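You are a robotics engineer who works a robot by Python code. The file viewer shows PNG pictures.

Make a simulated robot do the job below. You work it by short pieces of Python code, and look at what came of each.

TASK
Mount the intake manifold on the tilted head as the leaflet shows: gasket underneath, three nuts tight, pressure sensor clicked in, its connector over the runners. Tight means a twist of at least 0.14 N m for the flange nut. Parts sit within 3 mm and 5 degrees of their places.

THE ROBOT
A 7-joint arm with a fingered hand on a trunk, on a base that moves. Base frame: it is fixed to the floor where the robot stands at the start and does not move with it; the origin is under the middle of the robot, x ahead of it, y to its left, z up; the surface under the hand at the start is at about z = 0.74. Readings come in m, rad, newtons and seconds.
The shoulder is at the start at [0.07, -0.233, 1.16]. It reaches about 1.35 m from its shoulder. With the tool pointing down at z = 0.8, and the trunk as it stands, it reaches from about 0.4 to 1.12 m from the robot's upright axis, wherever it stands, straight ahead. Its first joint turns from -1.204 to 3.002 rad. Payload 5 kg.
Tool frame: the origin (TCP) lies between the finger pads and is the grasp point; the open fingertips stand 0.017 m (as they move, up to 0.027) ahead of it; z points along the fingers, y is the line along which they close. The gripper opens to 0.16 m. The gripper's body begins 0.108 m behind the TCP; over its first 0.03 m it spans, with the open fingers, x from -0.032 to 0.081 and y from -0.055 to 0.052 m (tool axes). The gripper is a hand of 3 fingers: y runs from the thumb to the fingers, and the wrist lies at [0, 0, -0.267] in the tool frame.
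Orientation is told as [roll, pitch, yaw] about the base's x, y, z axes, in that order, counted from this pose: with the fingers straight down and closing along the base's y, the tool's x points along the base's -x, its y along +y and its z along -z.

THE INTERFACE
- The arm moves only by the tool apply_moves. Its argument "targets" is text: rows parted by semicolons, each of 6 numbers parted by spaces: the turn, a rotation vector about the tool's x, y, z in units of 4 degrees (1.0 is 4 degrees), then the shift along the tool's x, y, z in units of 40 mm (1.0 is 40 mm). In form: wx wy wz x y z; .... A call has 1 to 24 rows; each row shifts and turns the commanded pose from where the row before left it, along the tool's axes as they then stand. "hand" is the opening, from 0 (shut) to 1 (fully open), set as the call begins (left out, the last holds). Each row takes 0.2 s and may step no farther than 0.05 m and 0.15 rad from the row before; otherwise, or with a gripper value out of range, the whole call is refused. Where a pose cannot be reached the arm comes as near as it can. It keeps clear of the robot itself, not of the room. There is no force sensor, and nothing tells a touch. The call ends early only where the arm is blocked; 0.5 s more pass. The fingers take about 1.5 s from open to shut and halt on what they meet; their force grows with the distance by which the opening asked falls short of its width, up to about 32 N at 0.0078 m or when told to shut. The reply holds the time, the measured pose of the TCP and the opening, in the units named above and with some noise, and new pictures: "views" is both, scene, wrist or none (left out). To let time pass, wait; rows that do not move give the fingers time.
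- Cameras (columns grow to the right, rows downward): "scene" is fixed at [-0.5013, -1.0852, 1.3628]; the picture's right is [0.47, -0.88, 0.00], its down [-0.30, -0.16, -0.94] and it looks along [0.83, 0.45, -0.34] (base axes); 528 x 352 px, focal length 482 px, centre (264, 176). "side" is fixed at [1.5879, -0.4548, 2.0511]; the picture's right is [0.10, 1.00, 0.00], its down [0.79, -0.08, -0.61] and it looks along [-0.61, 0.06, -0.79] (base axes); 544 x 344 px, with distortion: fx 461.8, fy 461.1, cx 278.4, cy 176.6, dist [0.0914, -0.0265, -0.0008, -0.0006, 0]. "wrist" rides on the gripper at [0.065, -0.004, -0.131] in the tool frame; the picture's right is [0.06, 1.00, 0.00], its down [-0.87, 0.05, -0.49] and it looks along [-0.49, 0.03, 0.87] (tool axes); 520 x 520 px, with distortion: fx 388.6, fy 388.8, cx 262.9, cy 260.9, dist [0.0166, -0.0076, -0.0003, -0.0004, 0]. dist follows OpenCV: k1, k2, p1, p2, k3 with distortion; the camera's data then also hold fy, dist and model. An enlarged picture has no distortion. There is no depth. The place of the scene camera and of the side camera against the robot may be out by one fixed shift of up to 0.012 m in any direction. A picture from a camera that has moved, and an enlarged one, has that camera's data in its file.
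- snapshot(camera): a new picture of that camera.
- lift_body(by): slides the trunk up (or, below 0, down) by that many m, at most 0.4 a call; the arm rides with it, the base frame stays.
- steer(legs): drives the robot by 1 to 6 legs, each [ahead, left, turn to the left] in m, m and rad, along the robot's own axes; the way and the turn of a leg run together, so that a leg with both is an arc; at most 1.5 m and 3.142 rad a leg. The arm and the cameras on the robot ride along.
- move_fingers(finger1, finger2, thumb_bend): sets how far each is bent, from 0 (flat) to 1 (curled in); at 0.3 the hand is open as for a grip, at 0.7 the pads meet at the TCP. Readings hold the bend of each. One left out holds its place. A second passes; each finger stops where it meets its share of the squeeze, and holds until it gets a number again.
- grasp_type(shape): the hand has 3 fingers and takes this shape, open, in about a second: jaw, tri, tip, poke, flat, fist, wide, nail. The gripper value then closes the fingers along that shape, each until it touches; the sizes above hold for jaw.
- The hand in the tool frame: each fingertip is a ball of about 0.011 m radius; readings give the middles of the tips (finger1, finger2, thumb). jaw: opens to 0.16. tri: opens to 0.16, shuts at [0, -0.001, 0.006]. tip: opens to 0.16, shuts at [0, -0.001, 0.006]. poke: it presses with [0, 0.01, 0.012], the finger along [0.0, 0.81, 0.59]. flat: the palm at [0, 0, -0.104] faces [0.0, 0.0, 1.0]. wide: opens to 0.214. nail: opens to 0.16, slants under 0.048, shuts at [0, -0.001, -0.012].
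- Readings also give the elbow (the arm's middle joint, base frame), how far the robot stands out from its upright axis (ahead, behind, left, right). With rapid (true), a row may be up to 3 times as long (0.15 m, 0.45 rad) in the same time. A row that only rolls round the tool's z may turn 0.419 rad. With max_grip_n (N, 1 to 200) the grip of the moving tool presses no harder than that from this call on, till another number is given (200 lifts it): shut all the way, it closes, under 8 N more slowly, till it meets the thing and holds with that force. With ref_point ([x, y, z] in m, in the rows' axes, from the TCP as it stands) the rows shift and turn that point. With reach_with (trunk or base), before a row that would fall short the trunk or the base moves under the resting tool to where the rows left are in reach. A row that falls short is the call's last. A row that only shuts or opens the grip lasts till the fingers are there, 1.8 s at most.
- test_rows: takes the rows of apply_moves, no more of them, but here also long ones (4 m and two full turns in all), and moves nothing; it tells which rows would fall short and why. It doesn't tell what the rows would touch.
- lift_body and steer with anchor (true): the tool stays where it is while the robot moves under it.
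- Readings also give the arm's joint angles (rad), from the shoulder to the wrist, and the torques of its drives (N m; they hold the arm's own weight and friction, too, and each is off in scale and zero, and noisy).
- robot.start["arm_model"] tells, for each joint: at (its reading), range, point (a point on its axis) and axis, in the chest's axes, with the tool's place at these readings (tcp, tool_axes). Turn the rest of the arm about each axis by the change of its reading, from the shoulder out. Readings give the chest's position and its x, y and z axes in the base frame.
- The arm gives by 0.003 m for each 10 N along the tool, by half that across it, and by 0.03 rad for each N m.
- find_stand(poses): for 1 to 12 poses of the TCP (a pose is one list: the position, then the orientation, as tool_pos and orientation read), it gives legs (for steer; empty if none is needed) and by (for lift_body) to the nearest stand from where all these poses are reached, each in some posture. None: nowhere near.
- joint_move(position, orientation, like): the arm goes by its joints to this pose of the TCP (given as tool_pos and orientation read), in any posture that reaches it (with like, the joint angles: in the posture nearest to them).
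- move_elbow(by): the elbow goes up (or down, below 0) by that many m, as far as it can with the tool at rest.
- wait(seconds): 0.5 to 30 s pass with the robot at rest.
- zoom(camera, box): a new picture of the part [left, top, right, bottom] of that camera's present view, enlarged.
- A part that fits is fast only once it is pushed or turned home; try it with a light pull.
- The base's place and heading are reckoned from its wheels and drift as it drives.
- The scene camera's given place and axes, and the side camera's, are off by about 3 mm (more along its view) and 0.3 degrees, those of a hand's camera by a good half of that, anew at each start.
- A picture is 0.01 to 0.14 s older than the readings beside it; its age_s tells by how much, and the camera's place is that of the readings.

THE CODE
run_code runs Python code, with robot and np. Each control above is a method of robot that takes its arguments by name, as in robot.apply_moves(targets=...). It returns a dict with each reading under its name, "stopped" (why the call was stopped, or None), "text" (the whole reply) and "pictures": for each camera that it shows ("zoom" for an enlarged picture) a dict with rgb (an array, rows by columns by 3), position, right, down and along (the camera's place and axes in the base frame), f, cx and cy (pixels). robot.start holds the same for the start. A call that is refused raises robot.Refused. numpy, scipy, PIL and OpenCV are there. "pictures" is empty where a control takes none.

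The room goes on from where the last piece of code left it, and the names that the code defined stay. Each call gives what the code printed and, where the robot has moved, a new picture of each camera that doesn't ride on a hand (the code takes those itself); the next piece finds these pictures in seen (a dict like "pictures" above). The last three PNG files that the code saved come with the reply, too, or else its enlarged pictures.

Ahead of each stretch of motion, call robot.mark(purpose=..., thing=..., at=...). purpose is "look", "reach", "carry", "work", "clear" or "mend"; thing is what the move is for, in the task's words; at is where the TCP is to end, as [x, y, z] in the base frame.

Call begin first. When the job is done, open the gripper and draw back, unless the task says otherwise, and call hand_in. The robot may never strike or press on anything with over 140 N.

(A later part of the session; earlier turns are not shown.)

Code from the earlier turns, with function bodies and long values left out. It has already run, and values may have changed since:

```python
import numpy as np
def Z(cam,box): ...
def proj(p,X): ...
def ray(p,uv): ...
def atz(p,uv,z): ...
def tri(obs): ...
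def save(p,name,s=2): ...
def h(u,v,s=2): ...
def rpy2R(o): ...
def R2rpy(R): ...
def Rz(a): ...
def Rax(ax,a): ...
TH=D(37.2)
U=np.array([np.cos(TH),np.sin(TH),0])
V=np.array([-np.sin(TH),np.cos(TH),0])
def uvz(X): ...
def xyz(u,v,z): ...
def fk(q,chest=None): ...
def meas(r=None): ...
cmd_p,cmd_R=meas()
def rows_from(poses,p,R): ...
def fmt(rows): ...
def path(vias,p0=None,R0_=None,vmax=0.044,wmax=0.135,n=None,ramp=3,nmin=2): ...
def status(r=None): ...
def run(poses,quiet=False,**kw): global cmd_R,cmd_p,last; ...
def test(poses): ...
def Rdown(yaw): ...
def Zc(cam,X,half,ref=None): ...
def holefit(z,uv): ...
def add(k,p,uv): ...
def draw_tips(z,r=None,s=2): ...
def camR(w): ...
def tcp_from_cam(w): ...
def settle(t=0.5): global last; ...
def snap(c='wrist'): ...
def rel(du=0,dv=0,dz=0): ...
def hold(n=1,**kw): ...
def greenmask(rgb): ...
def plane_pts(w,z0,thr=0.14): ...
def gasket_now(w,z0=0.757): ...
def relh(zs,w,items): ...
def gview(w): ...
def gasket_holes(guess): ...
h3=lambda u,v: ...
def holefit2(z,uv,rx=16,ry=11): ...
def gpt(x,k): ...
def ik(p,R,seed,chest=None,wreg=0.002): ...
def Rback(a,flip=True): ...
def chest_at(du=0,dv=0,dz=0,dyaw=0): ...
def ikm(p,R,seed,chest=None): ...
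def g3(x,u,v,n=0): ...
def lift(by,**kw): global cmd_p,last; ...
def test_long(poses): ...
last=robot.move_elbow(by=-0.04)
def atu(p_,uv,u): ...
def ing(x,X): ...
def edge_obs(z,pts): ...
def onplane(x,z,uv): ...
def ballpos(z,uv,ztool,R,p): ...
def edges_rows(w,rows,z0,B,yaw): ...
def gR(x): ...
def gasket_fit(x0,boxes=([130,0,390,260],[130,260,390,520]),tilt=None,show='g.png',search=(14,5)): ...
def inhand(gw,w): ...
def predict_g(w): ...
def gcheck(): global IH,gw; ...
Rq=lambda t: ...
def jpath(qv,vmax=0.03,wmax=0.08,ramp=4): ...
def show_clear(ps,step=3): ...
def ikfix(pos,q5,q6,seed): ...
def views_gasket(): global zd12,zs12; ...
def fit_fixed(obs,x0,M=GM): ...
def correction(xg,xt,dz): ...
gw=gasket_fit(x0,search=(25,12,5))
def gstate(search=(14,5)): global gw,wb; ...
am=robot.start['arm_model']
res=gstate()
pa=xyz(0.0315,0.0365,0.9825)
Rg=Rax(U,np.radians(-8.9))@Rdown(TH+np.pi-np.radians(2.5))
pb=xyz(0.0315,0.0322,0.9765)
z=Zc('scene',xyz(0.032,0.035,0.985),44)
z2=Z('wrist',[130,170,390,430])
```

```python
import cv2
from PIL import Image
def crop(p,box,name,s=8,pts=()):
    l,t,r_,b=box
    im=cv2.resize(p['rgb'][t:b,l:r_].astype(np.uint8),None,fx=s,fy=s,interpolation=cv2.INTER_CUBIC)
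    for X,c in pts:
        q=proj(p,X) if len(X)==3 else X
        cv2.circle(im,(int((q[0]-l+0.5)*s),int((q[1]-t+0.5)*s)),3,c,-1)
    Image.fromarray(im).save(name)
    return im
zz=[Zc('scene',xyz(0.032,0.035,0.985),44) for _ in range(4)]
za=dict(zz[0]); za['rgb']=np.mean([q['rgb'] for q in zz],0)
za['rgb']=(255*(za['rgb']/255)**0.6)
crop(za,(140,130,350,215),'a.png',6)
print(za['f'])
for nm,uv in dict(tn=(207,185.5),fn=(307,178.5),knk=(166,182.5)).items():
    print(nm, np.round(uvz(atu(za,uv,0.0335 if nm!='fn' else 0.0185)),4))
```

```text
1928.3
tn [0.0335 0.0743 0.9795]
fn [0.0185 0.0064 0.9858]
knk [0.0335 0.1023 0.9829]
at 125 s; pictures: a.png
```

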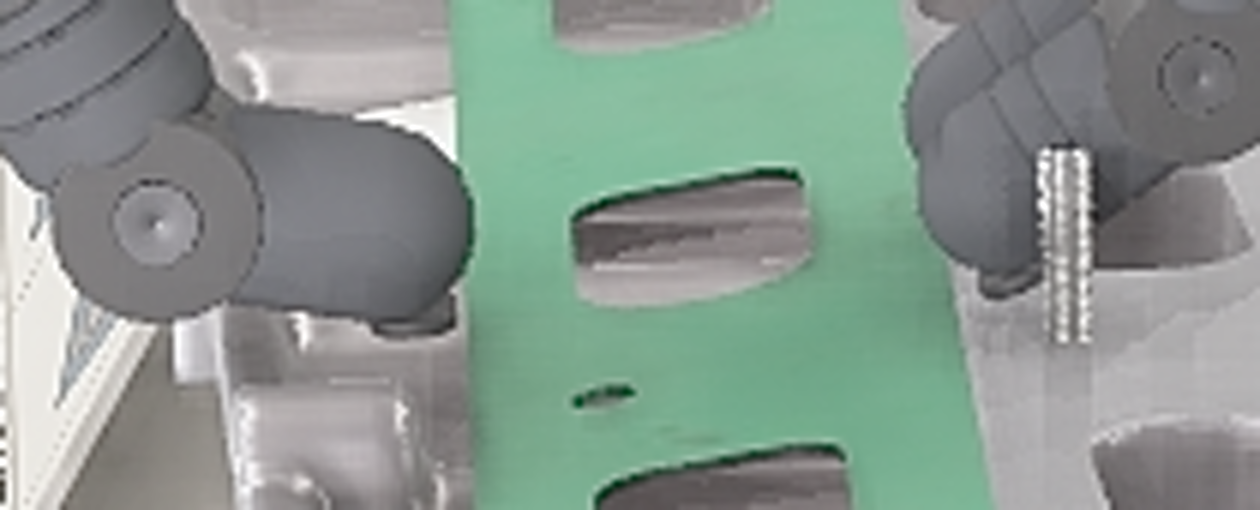

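```python
def Rg_(yawdeg,roll=-8.9): return Rax(U,np.radians(roll))@Rdown(TH+np.radians(yawdeg))
pend=xyz(0.0175,0.0305,0.9885)
robot.mark(purpose='mend', thing='gasket', at=list(map(float,pend)))
vias=[(xyz(0.0315,0.036,1.000),Rg_(177.5)),(xyz(0.030,0.038,1.022),Rg_(165)),(xyz(0.025,0.038,1.026),Rg_(90)),(xyz(0.020,0.036,1.022),Rg_(12)),(xyz(0.018,0.033,1.003),Rg_(-2.4)),(pend,Rg_(-2.4))]
ps=path(vias,wmax=0.145,vmax=0.02)
print(len(ps))
for p_,R_ in ps: print(np.round(uvz(p_),3), np.round(np.degrees(R2rpy(R_)),0),end=' | ')
print(test_long(ps))
```

```text
27
[0.032 0.033 0.981] [   9.    0. -145.] | [0.031 0.035 0.992] [   9.    0. -145.] | [0.031 0.037 1.009] [   9.    1. -149.] | [0.03  0.038 1.022] [   9.    2. -157.] | [0.029 0.038 1.023] [   8.    3. -165.] | [0.029 0.038 1.024] [   8.    5. -173.] | [0.028 0.038 1.024] [  7.   6. 179.] | [0.028 0.038 1.025] [  6.   6. 171.] | [0.027 0.038 1.025] [  5.   7. 163.] | [0.027 0.038 1.026] [  4.   8. 154.] | [0.026 0.038 1.026] [  3.   8. 146.] | [0.026 0.038 1.026] [  2.   9. 138.] | [0.025 0.038 1.026] [  0.   9. 130.] | [0.025 0.038 1.026] [ -1.   9. 122.] | [0.024 0.038 1.026] [ -2.   9. 114.] | [0.024 0.038 1.026] [ -3.   8. 105.] | [0.023 0.038 1.026] [-4.  8. 97.] | [0.023 0.038 1.025] [-5.  7. 89.] | [0.022 0.037 1.025] [-6.  6. 81.] | [0.022 0.037 1.024] [-7.  5. 73.] | [0.021 0.037 1.024] [-8.  4. 65.] | [0.021 0.036 1.023] [-8.  3. 57.] | [0.02  0.036 1.022] [-9.  2. 49.] | [0.019 0.035 1.014] [-9.  1. 41.] | [0.018 0.033 1.001] [-9. -0. 35.] | [0.018 0.031 0.992] [-9. -0. 35.] | [0.018 0.03  0.988] [-9. -0. 35.] | every row is in reach
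fingertips at the last pose, as now bent (base frame): [[0.532, -0.372, 0.995], [0.557, -0.355, 0.995], [0.585, -0.421, 1.01]]
None
at 125 s; pictures: scene, side
```

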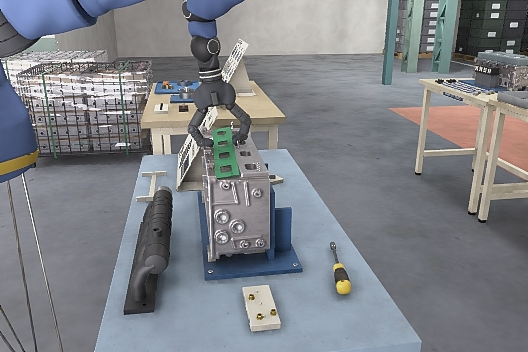

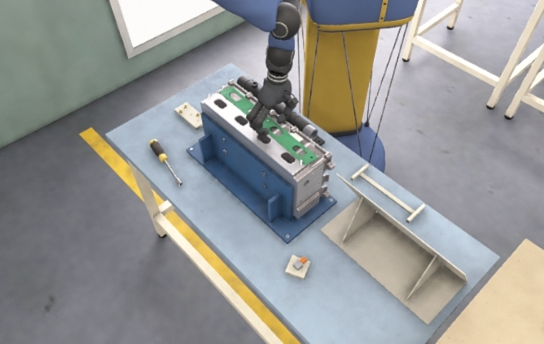

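```python
r=run(ps[:23],quiet=True)
r=run(ps[23:],hand=0.054/0.16)
settle(0.5)
try: gstate()
except Exception as e: print(e)
z=Zc('scene',xyz(0.032,0.035,0.985),44); save(z,'a.png',2)
z2=Z('wrist',[130,170,390,430]); save(z2,'b.png',2)
```

```text
t 130.7 stopped None uvz [0.0184 0.031  0.9908] rpy [-8.71 -0.29 35.01] w 0.0522 | err mm [0.85 0.55 2.3 ] deg [0.1  0.17 0.18]
   q [2.119, 1.045, -2.241, 2.325, -1.34, -0.066, 0.59] elbow [0.3488, -0.704, 1.4796] trunk [-0.73, 0.21]
   tips [[0.0153, 0.0384, -0.007], [-0.014, 0.0383, -0.0066], [0.0002, -0.0379, -0.0101]] tau [31.9, -13.5, 13.98, -1.47, 0.11, -0.7, 0.15]
fit n 135 med 0.067 B [ -1.   49.8 977.2] rot [-9.95 -0.81 -2.52]
tcp in g [ 18.3 -20.4   8.9] [  -0.68    1.86 -179.65] cam tcp [0.0163 0.0305 0.9898]
at 131 s; pictures: scene, side, g.png, a.png, b.png
```

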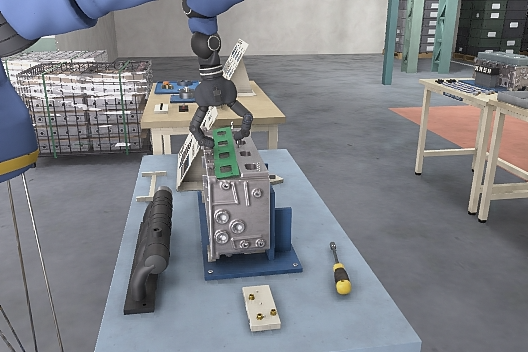

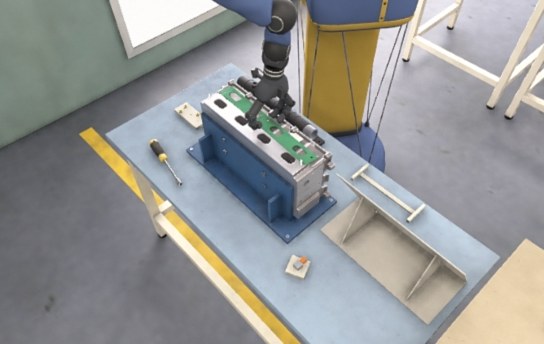

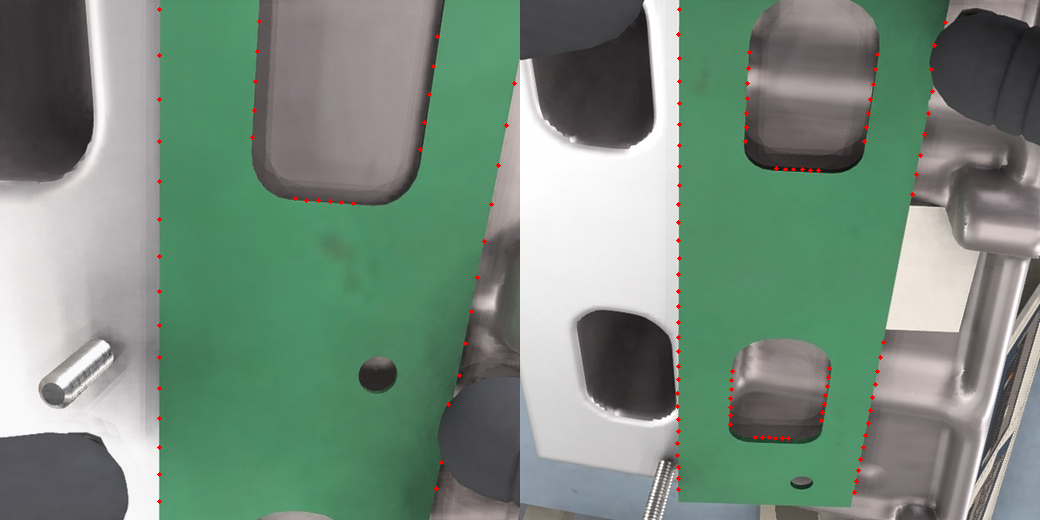

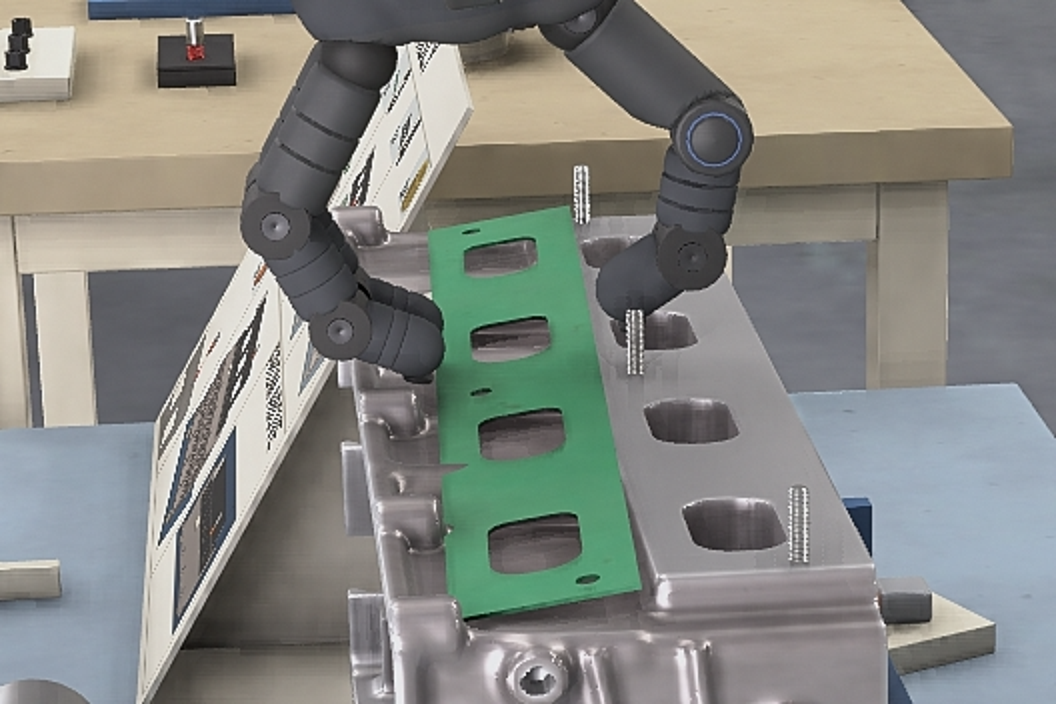

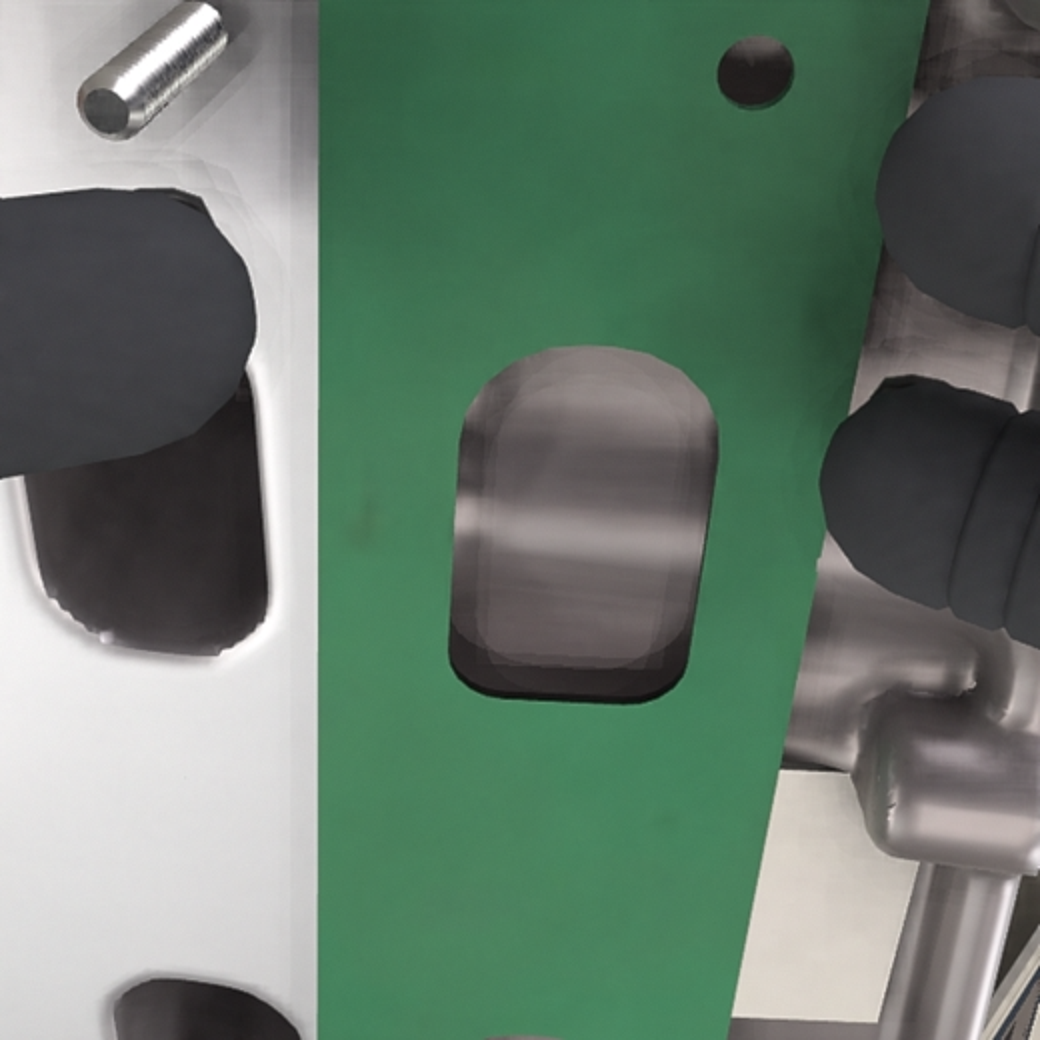

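```python
w=snap('wrist')
pt,Rt=tcp_from_cam(w)
print(uvz(pt), np.degrees(R2rpy(Rt)))
def intool(Xuvz,pt=None,Rt=None):
    return Rt.T@(xyz(*Xuvz)-pt)
print(g3(gw,0.018,0.0147))
for u in (0.003,0.018,0.033):
    a=g3(gw,u,0.0147); b=g3(gw,u,-0.0412)
    for X in (a,b):
        Xw = X if X[0]>0.3 else xyz(*X)
        print(np.round(1000*Rt.T@(Xw-pt),1),end=' ')
    print()
im=z2['rgb'].copy()
im=cv2.resize(im,None,fx=2,fy=2)
for tp,rr in zip(last['fingertips'],(0.0102,0.0102,0.0113)):
    C=pt+Rt@np.array(tp)
    d=C-np.array(z2['position']); d/=np.linalg.norm(d)
    e1=np.cross(d,[0,0,1.]); e1/=np.linalg.norm(e1); e2=np.cross(d,e1)
    for a in np.linspace(0,2*np.pi,40):
        q=proj(z2,C+rr*(np.cos(a)*e1+np.sin(a)*e2))
        cv2.circle(im,(int(2*q[0]+1),int(2*q[1]+1)),2,(255,0,0),-1)
Image.fromarray(im).save('a.png')
```

```text
[0.0163 0.0305 0.9898] [-8.7678 -0.3201 34.9403]
[ 0.5476 -0.3676  0.975 ]
[15.  35.   9.7] [ 15.3 -20.9   8.6] 
[-0.  34.9  9.6] [  0.3 -21.    8.5] 
[-15.   34.8   9.5] [-14.7 -21.1   8.3]
at 131 s; pictures: a.png
```

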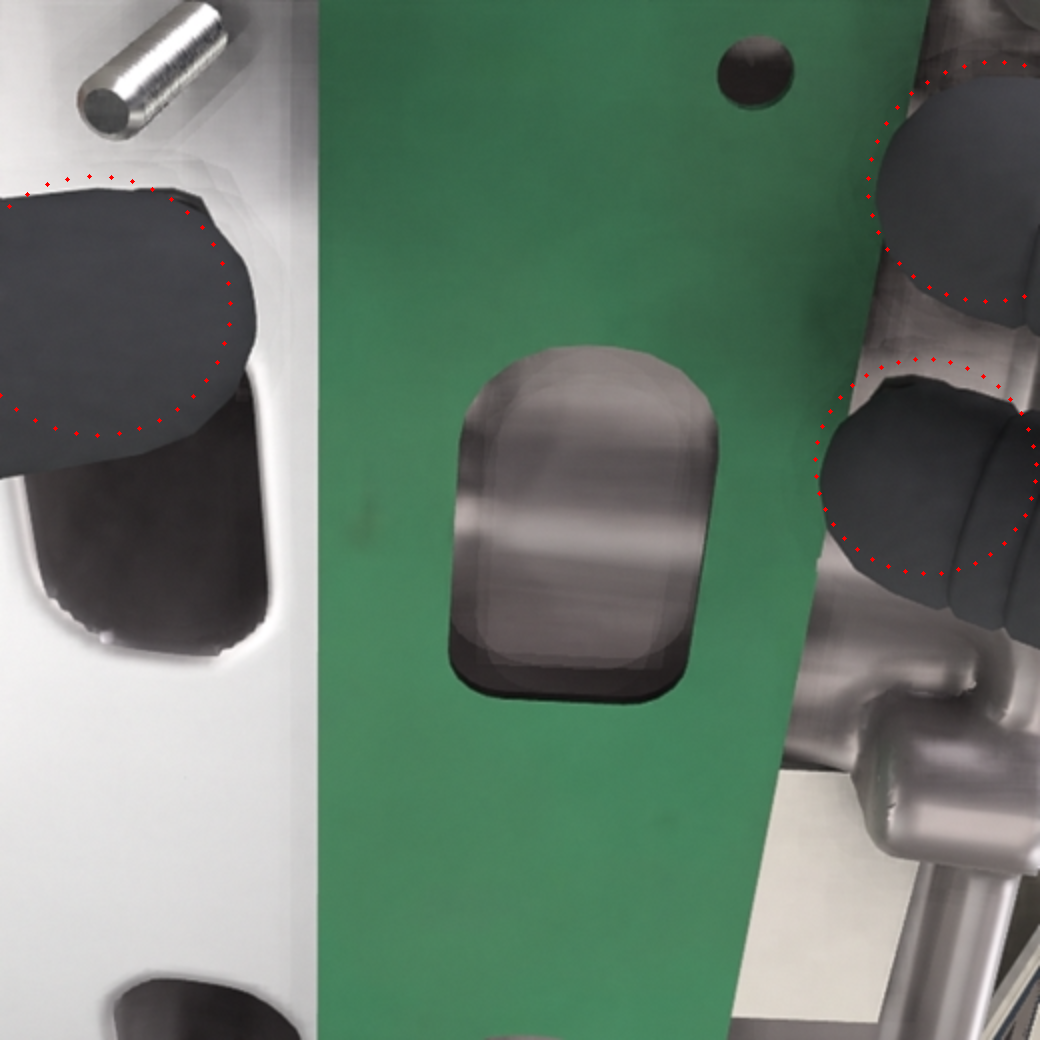

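```python
Rg=Rg_(-1.7,-8.9)
p1=cmd_p+cmd_R[:,2]*0.0078+V*0.0005
r=run(path([(p1,Rg)],n=3))
settle(0.5)
gstate()
z=Zc('scene',xyz(0.032,0.035,0.985),44); save(z,'a.png',2)
z2=Z('wrist',[130,170,390,430]); save(z2,'b.png',2)
```

```text
t 132.1 stopped None uvz [0.0167 0.0322 0.9836] rpy [-9.11 -0.29 35.58] w 0.0522 | err mm [-0.8   2.38  2.81] deg [-0.16 -0.14  0.06]
   q [2.105, 1.042, -2.244, 2.323, -1.333, -0.086, 0.581] elbow [0.3451, -0.7033, 1.4799] trunk [-0.73, 0.21]
   tips [[0.0151, 0.0373, -0.008], [-0.0149, 0.0368, -0.0072], [0.0002, -0.0379, -0.0101]] tau [30.21, -14.35, 14.98, -0.73, 0.31, -0.27, 0.22]
fit n 127 med 0.059 B [ -0.4  49.3 976.6] rot [-10.05  -0.88  -2.23]
tcp in g [ 18.4 -18.8   1.5] [  -0.83    1.96 -179.13] cam tcp [0.0173 0.0303 0.9817]
at 133 s; pictures: scene, side, g.png, a.png, b.png
```

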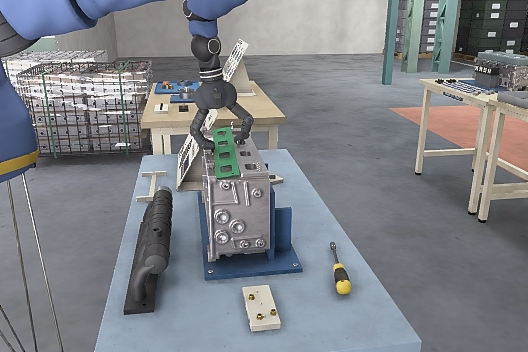

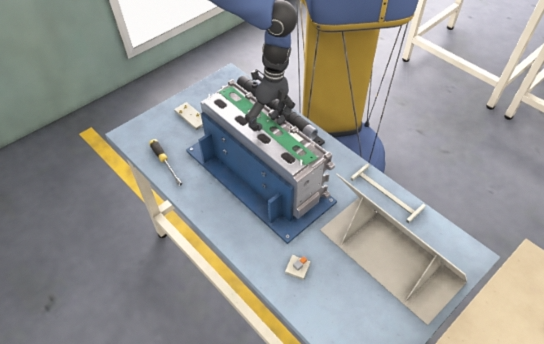

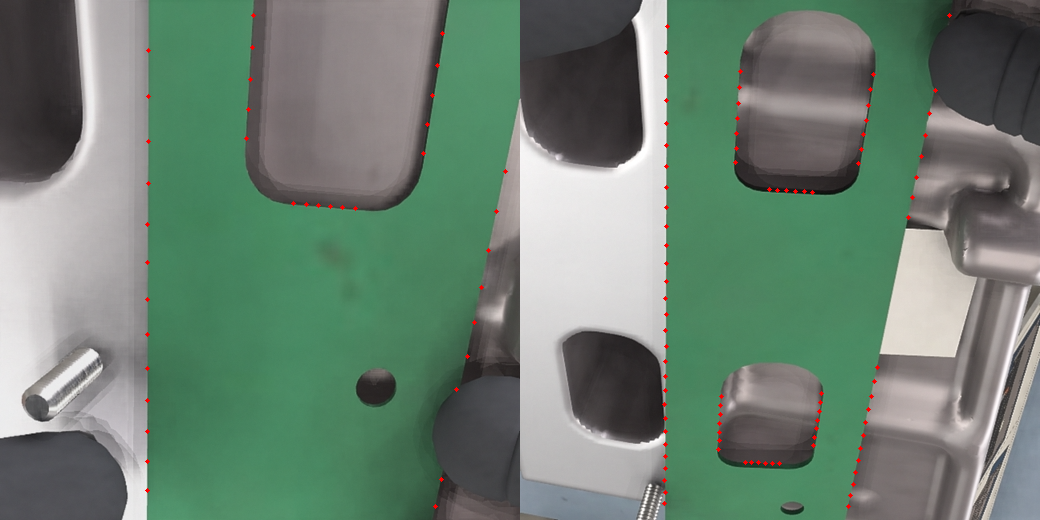

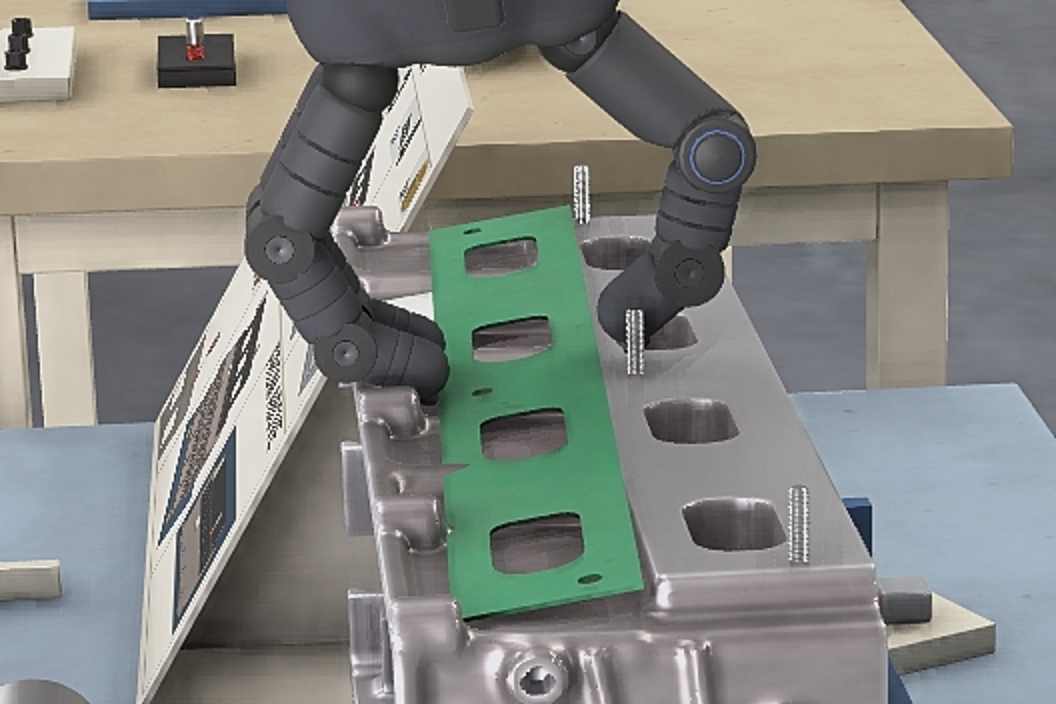

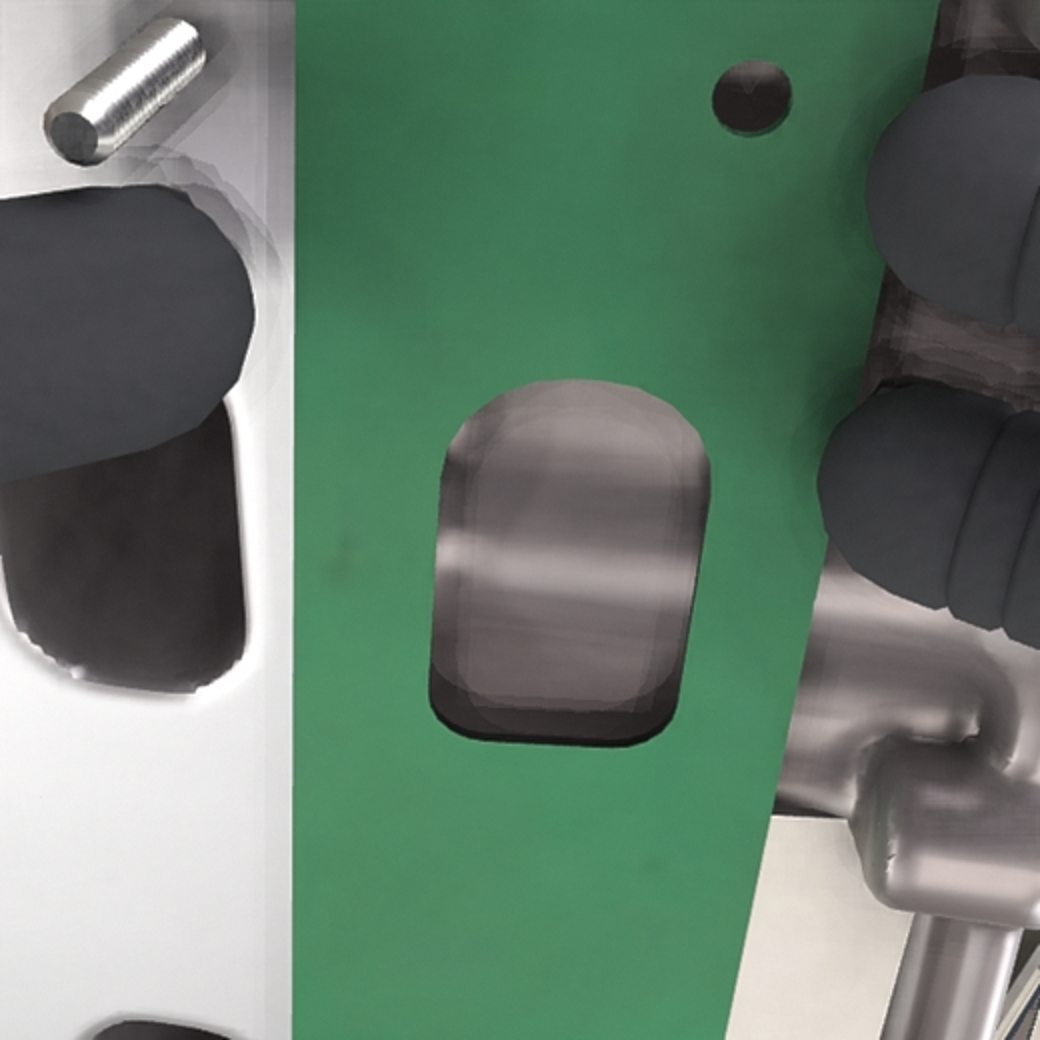

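```python
zz=[Zc('scene',xyz(0.032,0.035,0.985),44) for _ in range(3)]
za=dict(zz[0]); za['rgb']=np.mean([q['rgb'] for q in zz],0)
za['rgb']=(255*(za['rgb']/255)**0.55)
crop(za,(140,130,350,225),'a.png',6)
z3=Z('wrist',[310,240,400,330]); z3b=dict(z3); z3b['rgb']=(255*(z3['rgb']/255)**0.55).astype(np.uint8); save(z3b,'b.png',2)
z4=Z('wrist',[300,150,520,370]); z3b=dict(z4); z3b['rgb']=(255*(z4['rgb']/255)**0.55).astype(np.uint8); save(z3b,'c.png',2)
for nm,uv,u in [('knuckle c',(172.5,176.5),-0.008),('ball c',(209,184),0.004),('nail',(215,201),0.0)]:
    print(nm, np.round(uvz(atu(za,uv,u)),4))
```

```text
knuckle c [-0.008   0.0985  0.9991]
ball c [0.004  0.0741 0.9893]
nail [-0.      0.0707  0.9783]
at 133 s; pictures: a.png, b.png, c.png
```

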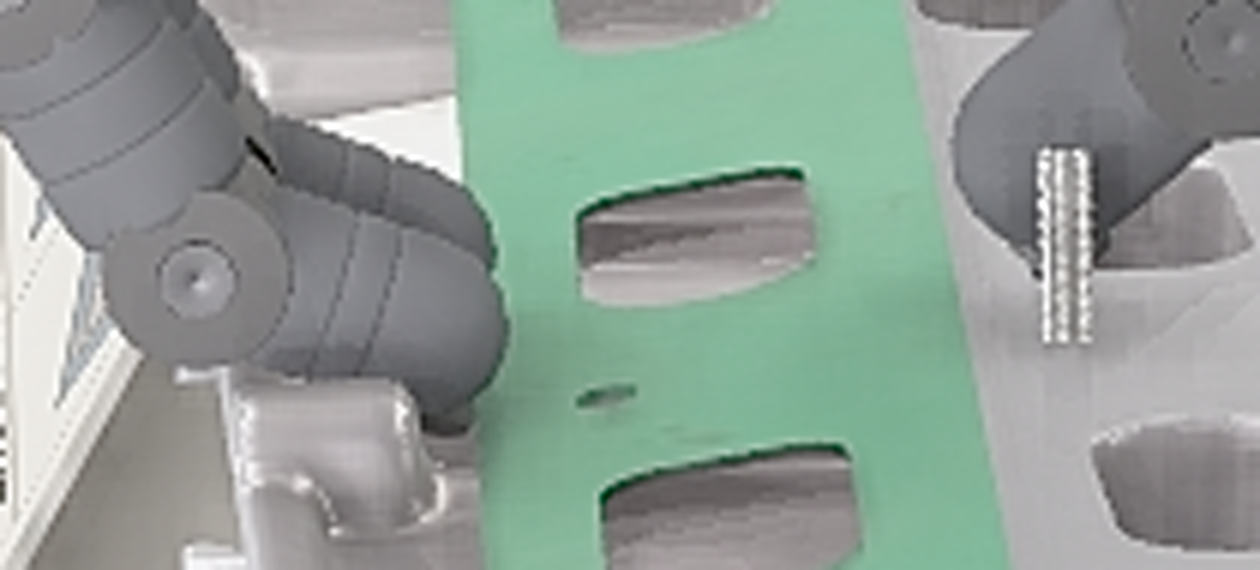

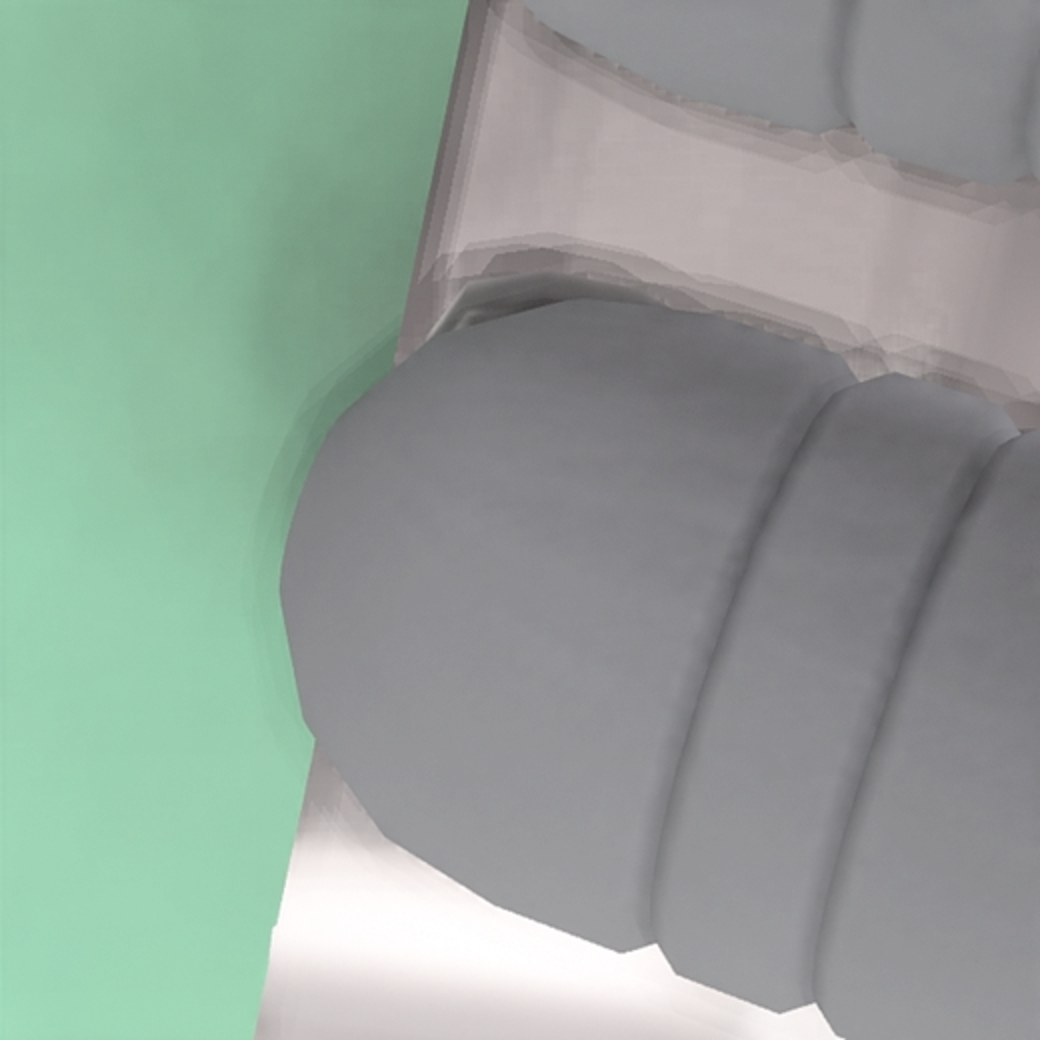

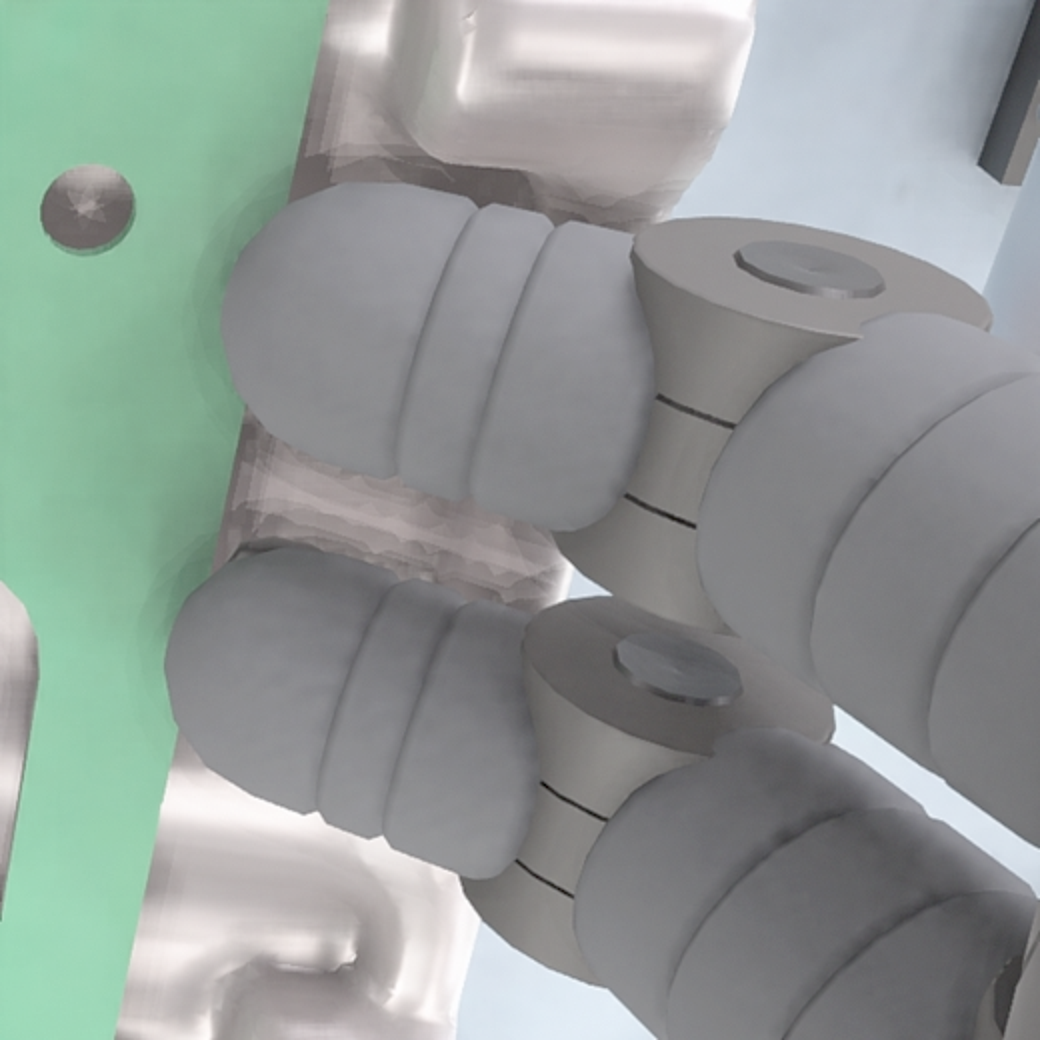

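```python
def look3(a='a.png',b='b.png',c='c.png'):
    zz=[Zc('scene',xyz(0.032,0.035,0.985),44) for _ in range(2)]
    za=dict(zz[0]); za['rgb']=np.mean([q['rgb'] for q in zz],0)
    za['rgb']=(255*(za['rgb']/255)**0.55)
    crop(za,(140,130,350,225),a,6)
    z3=Z('wrist',[140,190,390,350]); z3b=dict(z3); z3b['rgb']=(255*(z3['rgb']/255)**0.55).astype(np.uint8); save(z3b,b,2)
    return za,z3
print(uvz(cmd_p))
Rg=Rg_(-1.5,-5.5)
c=uvz(cmd_p)
r=run(path([(xyz(c[0],c[1]+0.0003,0.9768),Rg)],n=2))
r=run(path([(xyz(c[0],c[1]+0.0003,0.9745),Rg)],n=2),hand=0.0508/0.16,max_grip_n=8)
settle(0.5)
look3();
```

```text
[0.0175 0.0298 0.9808]
t 133.5 stopped None uvz [0.0189 0.0298 0.982 ] rpy [-5.9  -0.29 35.75] w 0.0538 | err mm [ 1.45 -0.25  5.2 ] deg [-0.24 -0.35  0.04]
   q [2.1, 1.068, -2.236, 2.293, -1.318, -0.035, 0.527] elbow [0.3378, -0.7109, 1.4713] trunk [-0.73, 0.21]
   tips [[0.0149, 0.0381, -0.007], [-0.0149, 0.0368, -0.0072], [-0.0001, -0.0381, -0.0096]] tau [25.62, -15.41, 11.58, 0.79, 0.24, 0.33, 0.2]
t 134.4 stopped None uvz [0.0167 0.0308 0.9807] rpy [-5.79 -0.11 35.64] w 0.0529 | err mm [-0.83  0.72  6.2 ] deg [-0.25 -0.14 -0.07]
   q [2.094, 1.066, -2.236, 2.293, -1.316, -0.037, 0.529] elbow [0.3371, -0.7127, 1.4678] trunk [-0.73, 0.21]
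   tips [[0.0149, 0.0356, -0.0074], [-0.0149, 0.0353, -0.0079], [-0.0001, -0.0346, -0.0116]] tau [24.63, -13.61, 10.19, -0.77, 0.22, -0.18, 0.17]
at 135 s; pictures: scene, side, a.png, b.png
```

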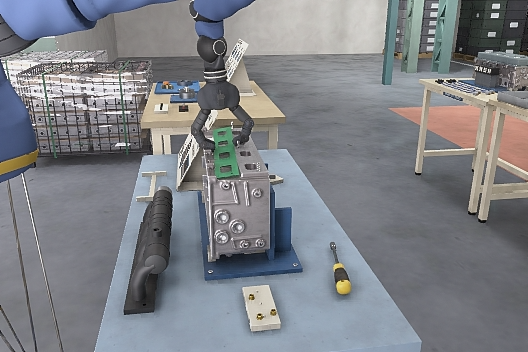

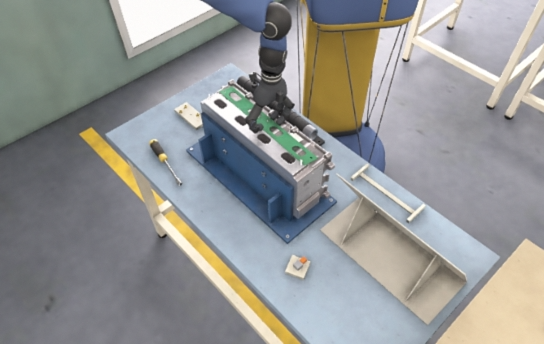

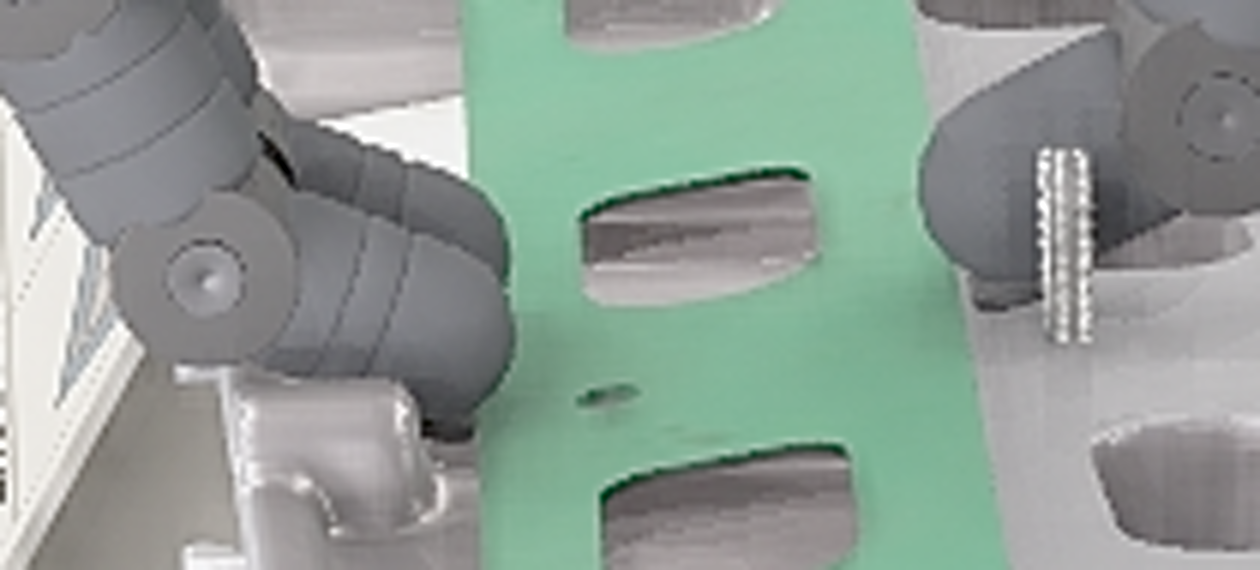

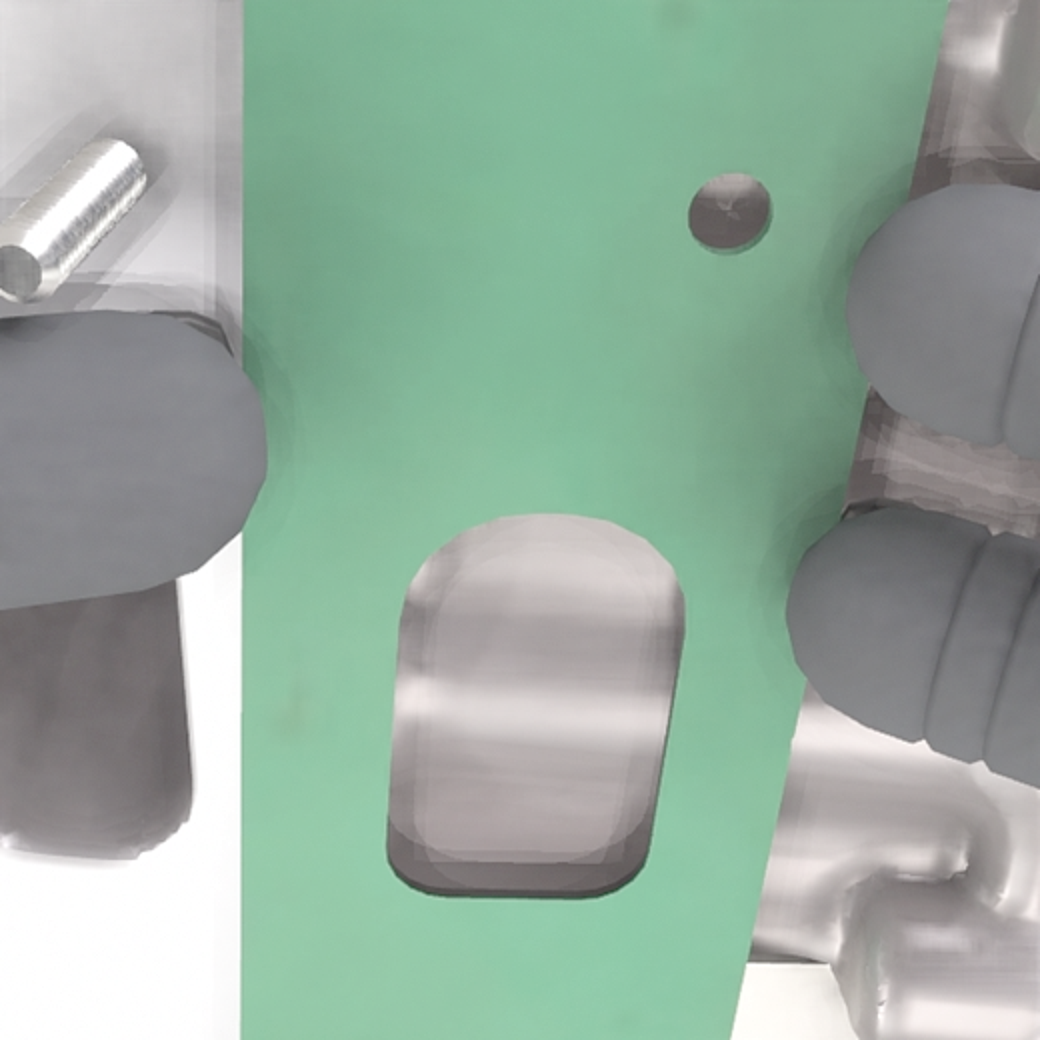

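```python
def nails():
    a=Z('wrist',[165,225,235,295]); b=Z('wrist',[315,250,385,320])
    im=np.hstack([a['rgb'],b['rgb']]); im=(255*(im/255)**0.55).astype(np.uint8)
    Image.fromarray(cv2.resize(im,None,fx=1.4,fy=1.4)).save('c.png')
nails()
gstate()
```

```text
fit n 124 med 0.062 B [ -1.1  48.9 976.3] rot [-9.87 -0.76 -2.7 ]
tcp in g [ 18.7 -17.3  -2.3] [  -0.87    6.96 -178.62] cam tcp [0.0168 0.0307 0.9773]
at 135 s; pictures: c.png, g.png
```

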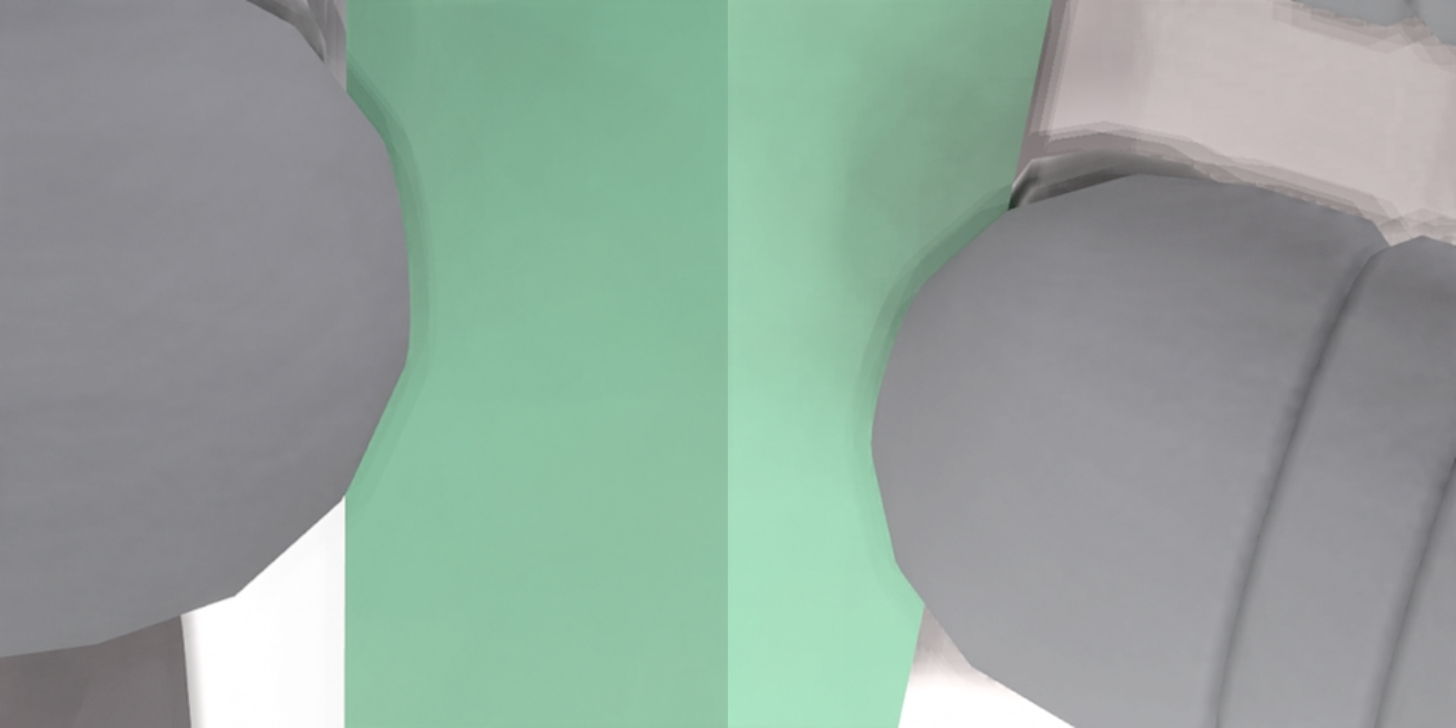

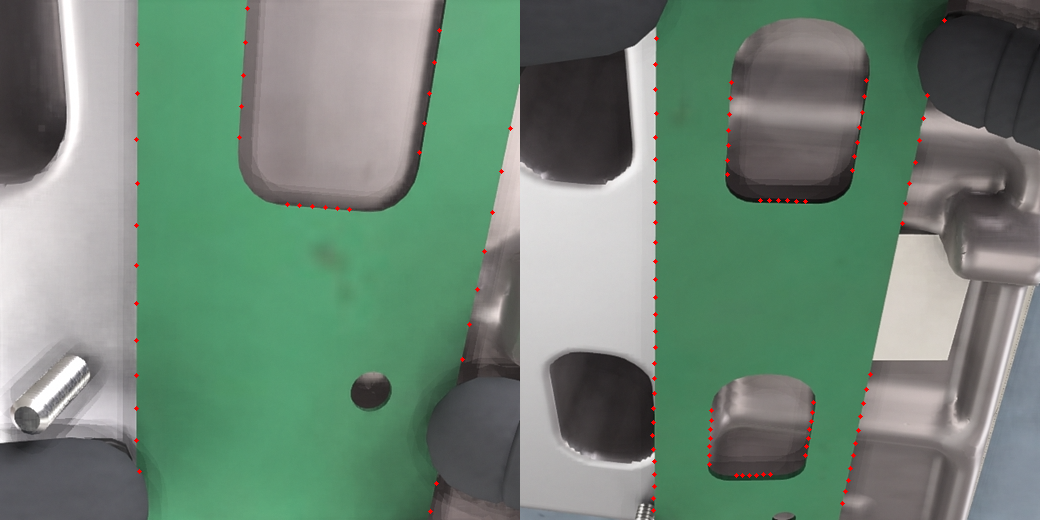

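```python
c=uvz(cmd_p)
Rg=Rg_(-2.0,-6.6)
r=run(path([(xyz(c[0],c[1],0.9748),Rg)],n=3),hand=0.0445/0.16,max_grip_n=5)
settle(0.5)
look3(); nails()
```

```text
t 135.9 stopped None uvz [0.0165 0.0324 0.9775] rpy [-6.47  0.06 35.52] w 0.0451 | err mm [-1.04  2.26  2.7 ] deg [-0.07  0.3   0.31]
   q [2.091, 1.059, -2.238, 2.299, -1.319, -0.047, 0.543] elbow [0.3429, -0.7085, 1.4684] trunk [-0.73, 0.21]
   tips [[0.0152, 0.034, -0.0107], [-0.0152, 0.0341, -0.0109], [-0.0006, -0.0342, -0.0134]] tau [30.78, -13.68, 13.11, -1.84, -0.28, -0.45, 0.02]
at 136 s; pictures: scene, side, a.png, b.png, c.png
```

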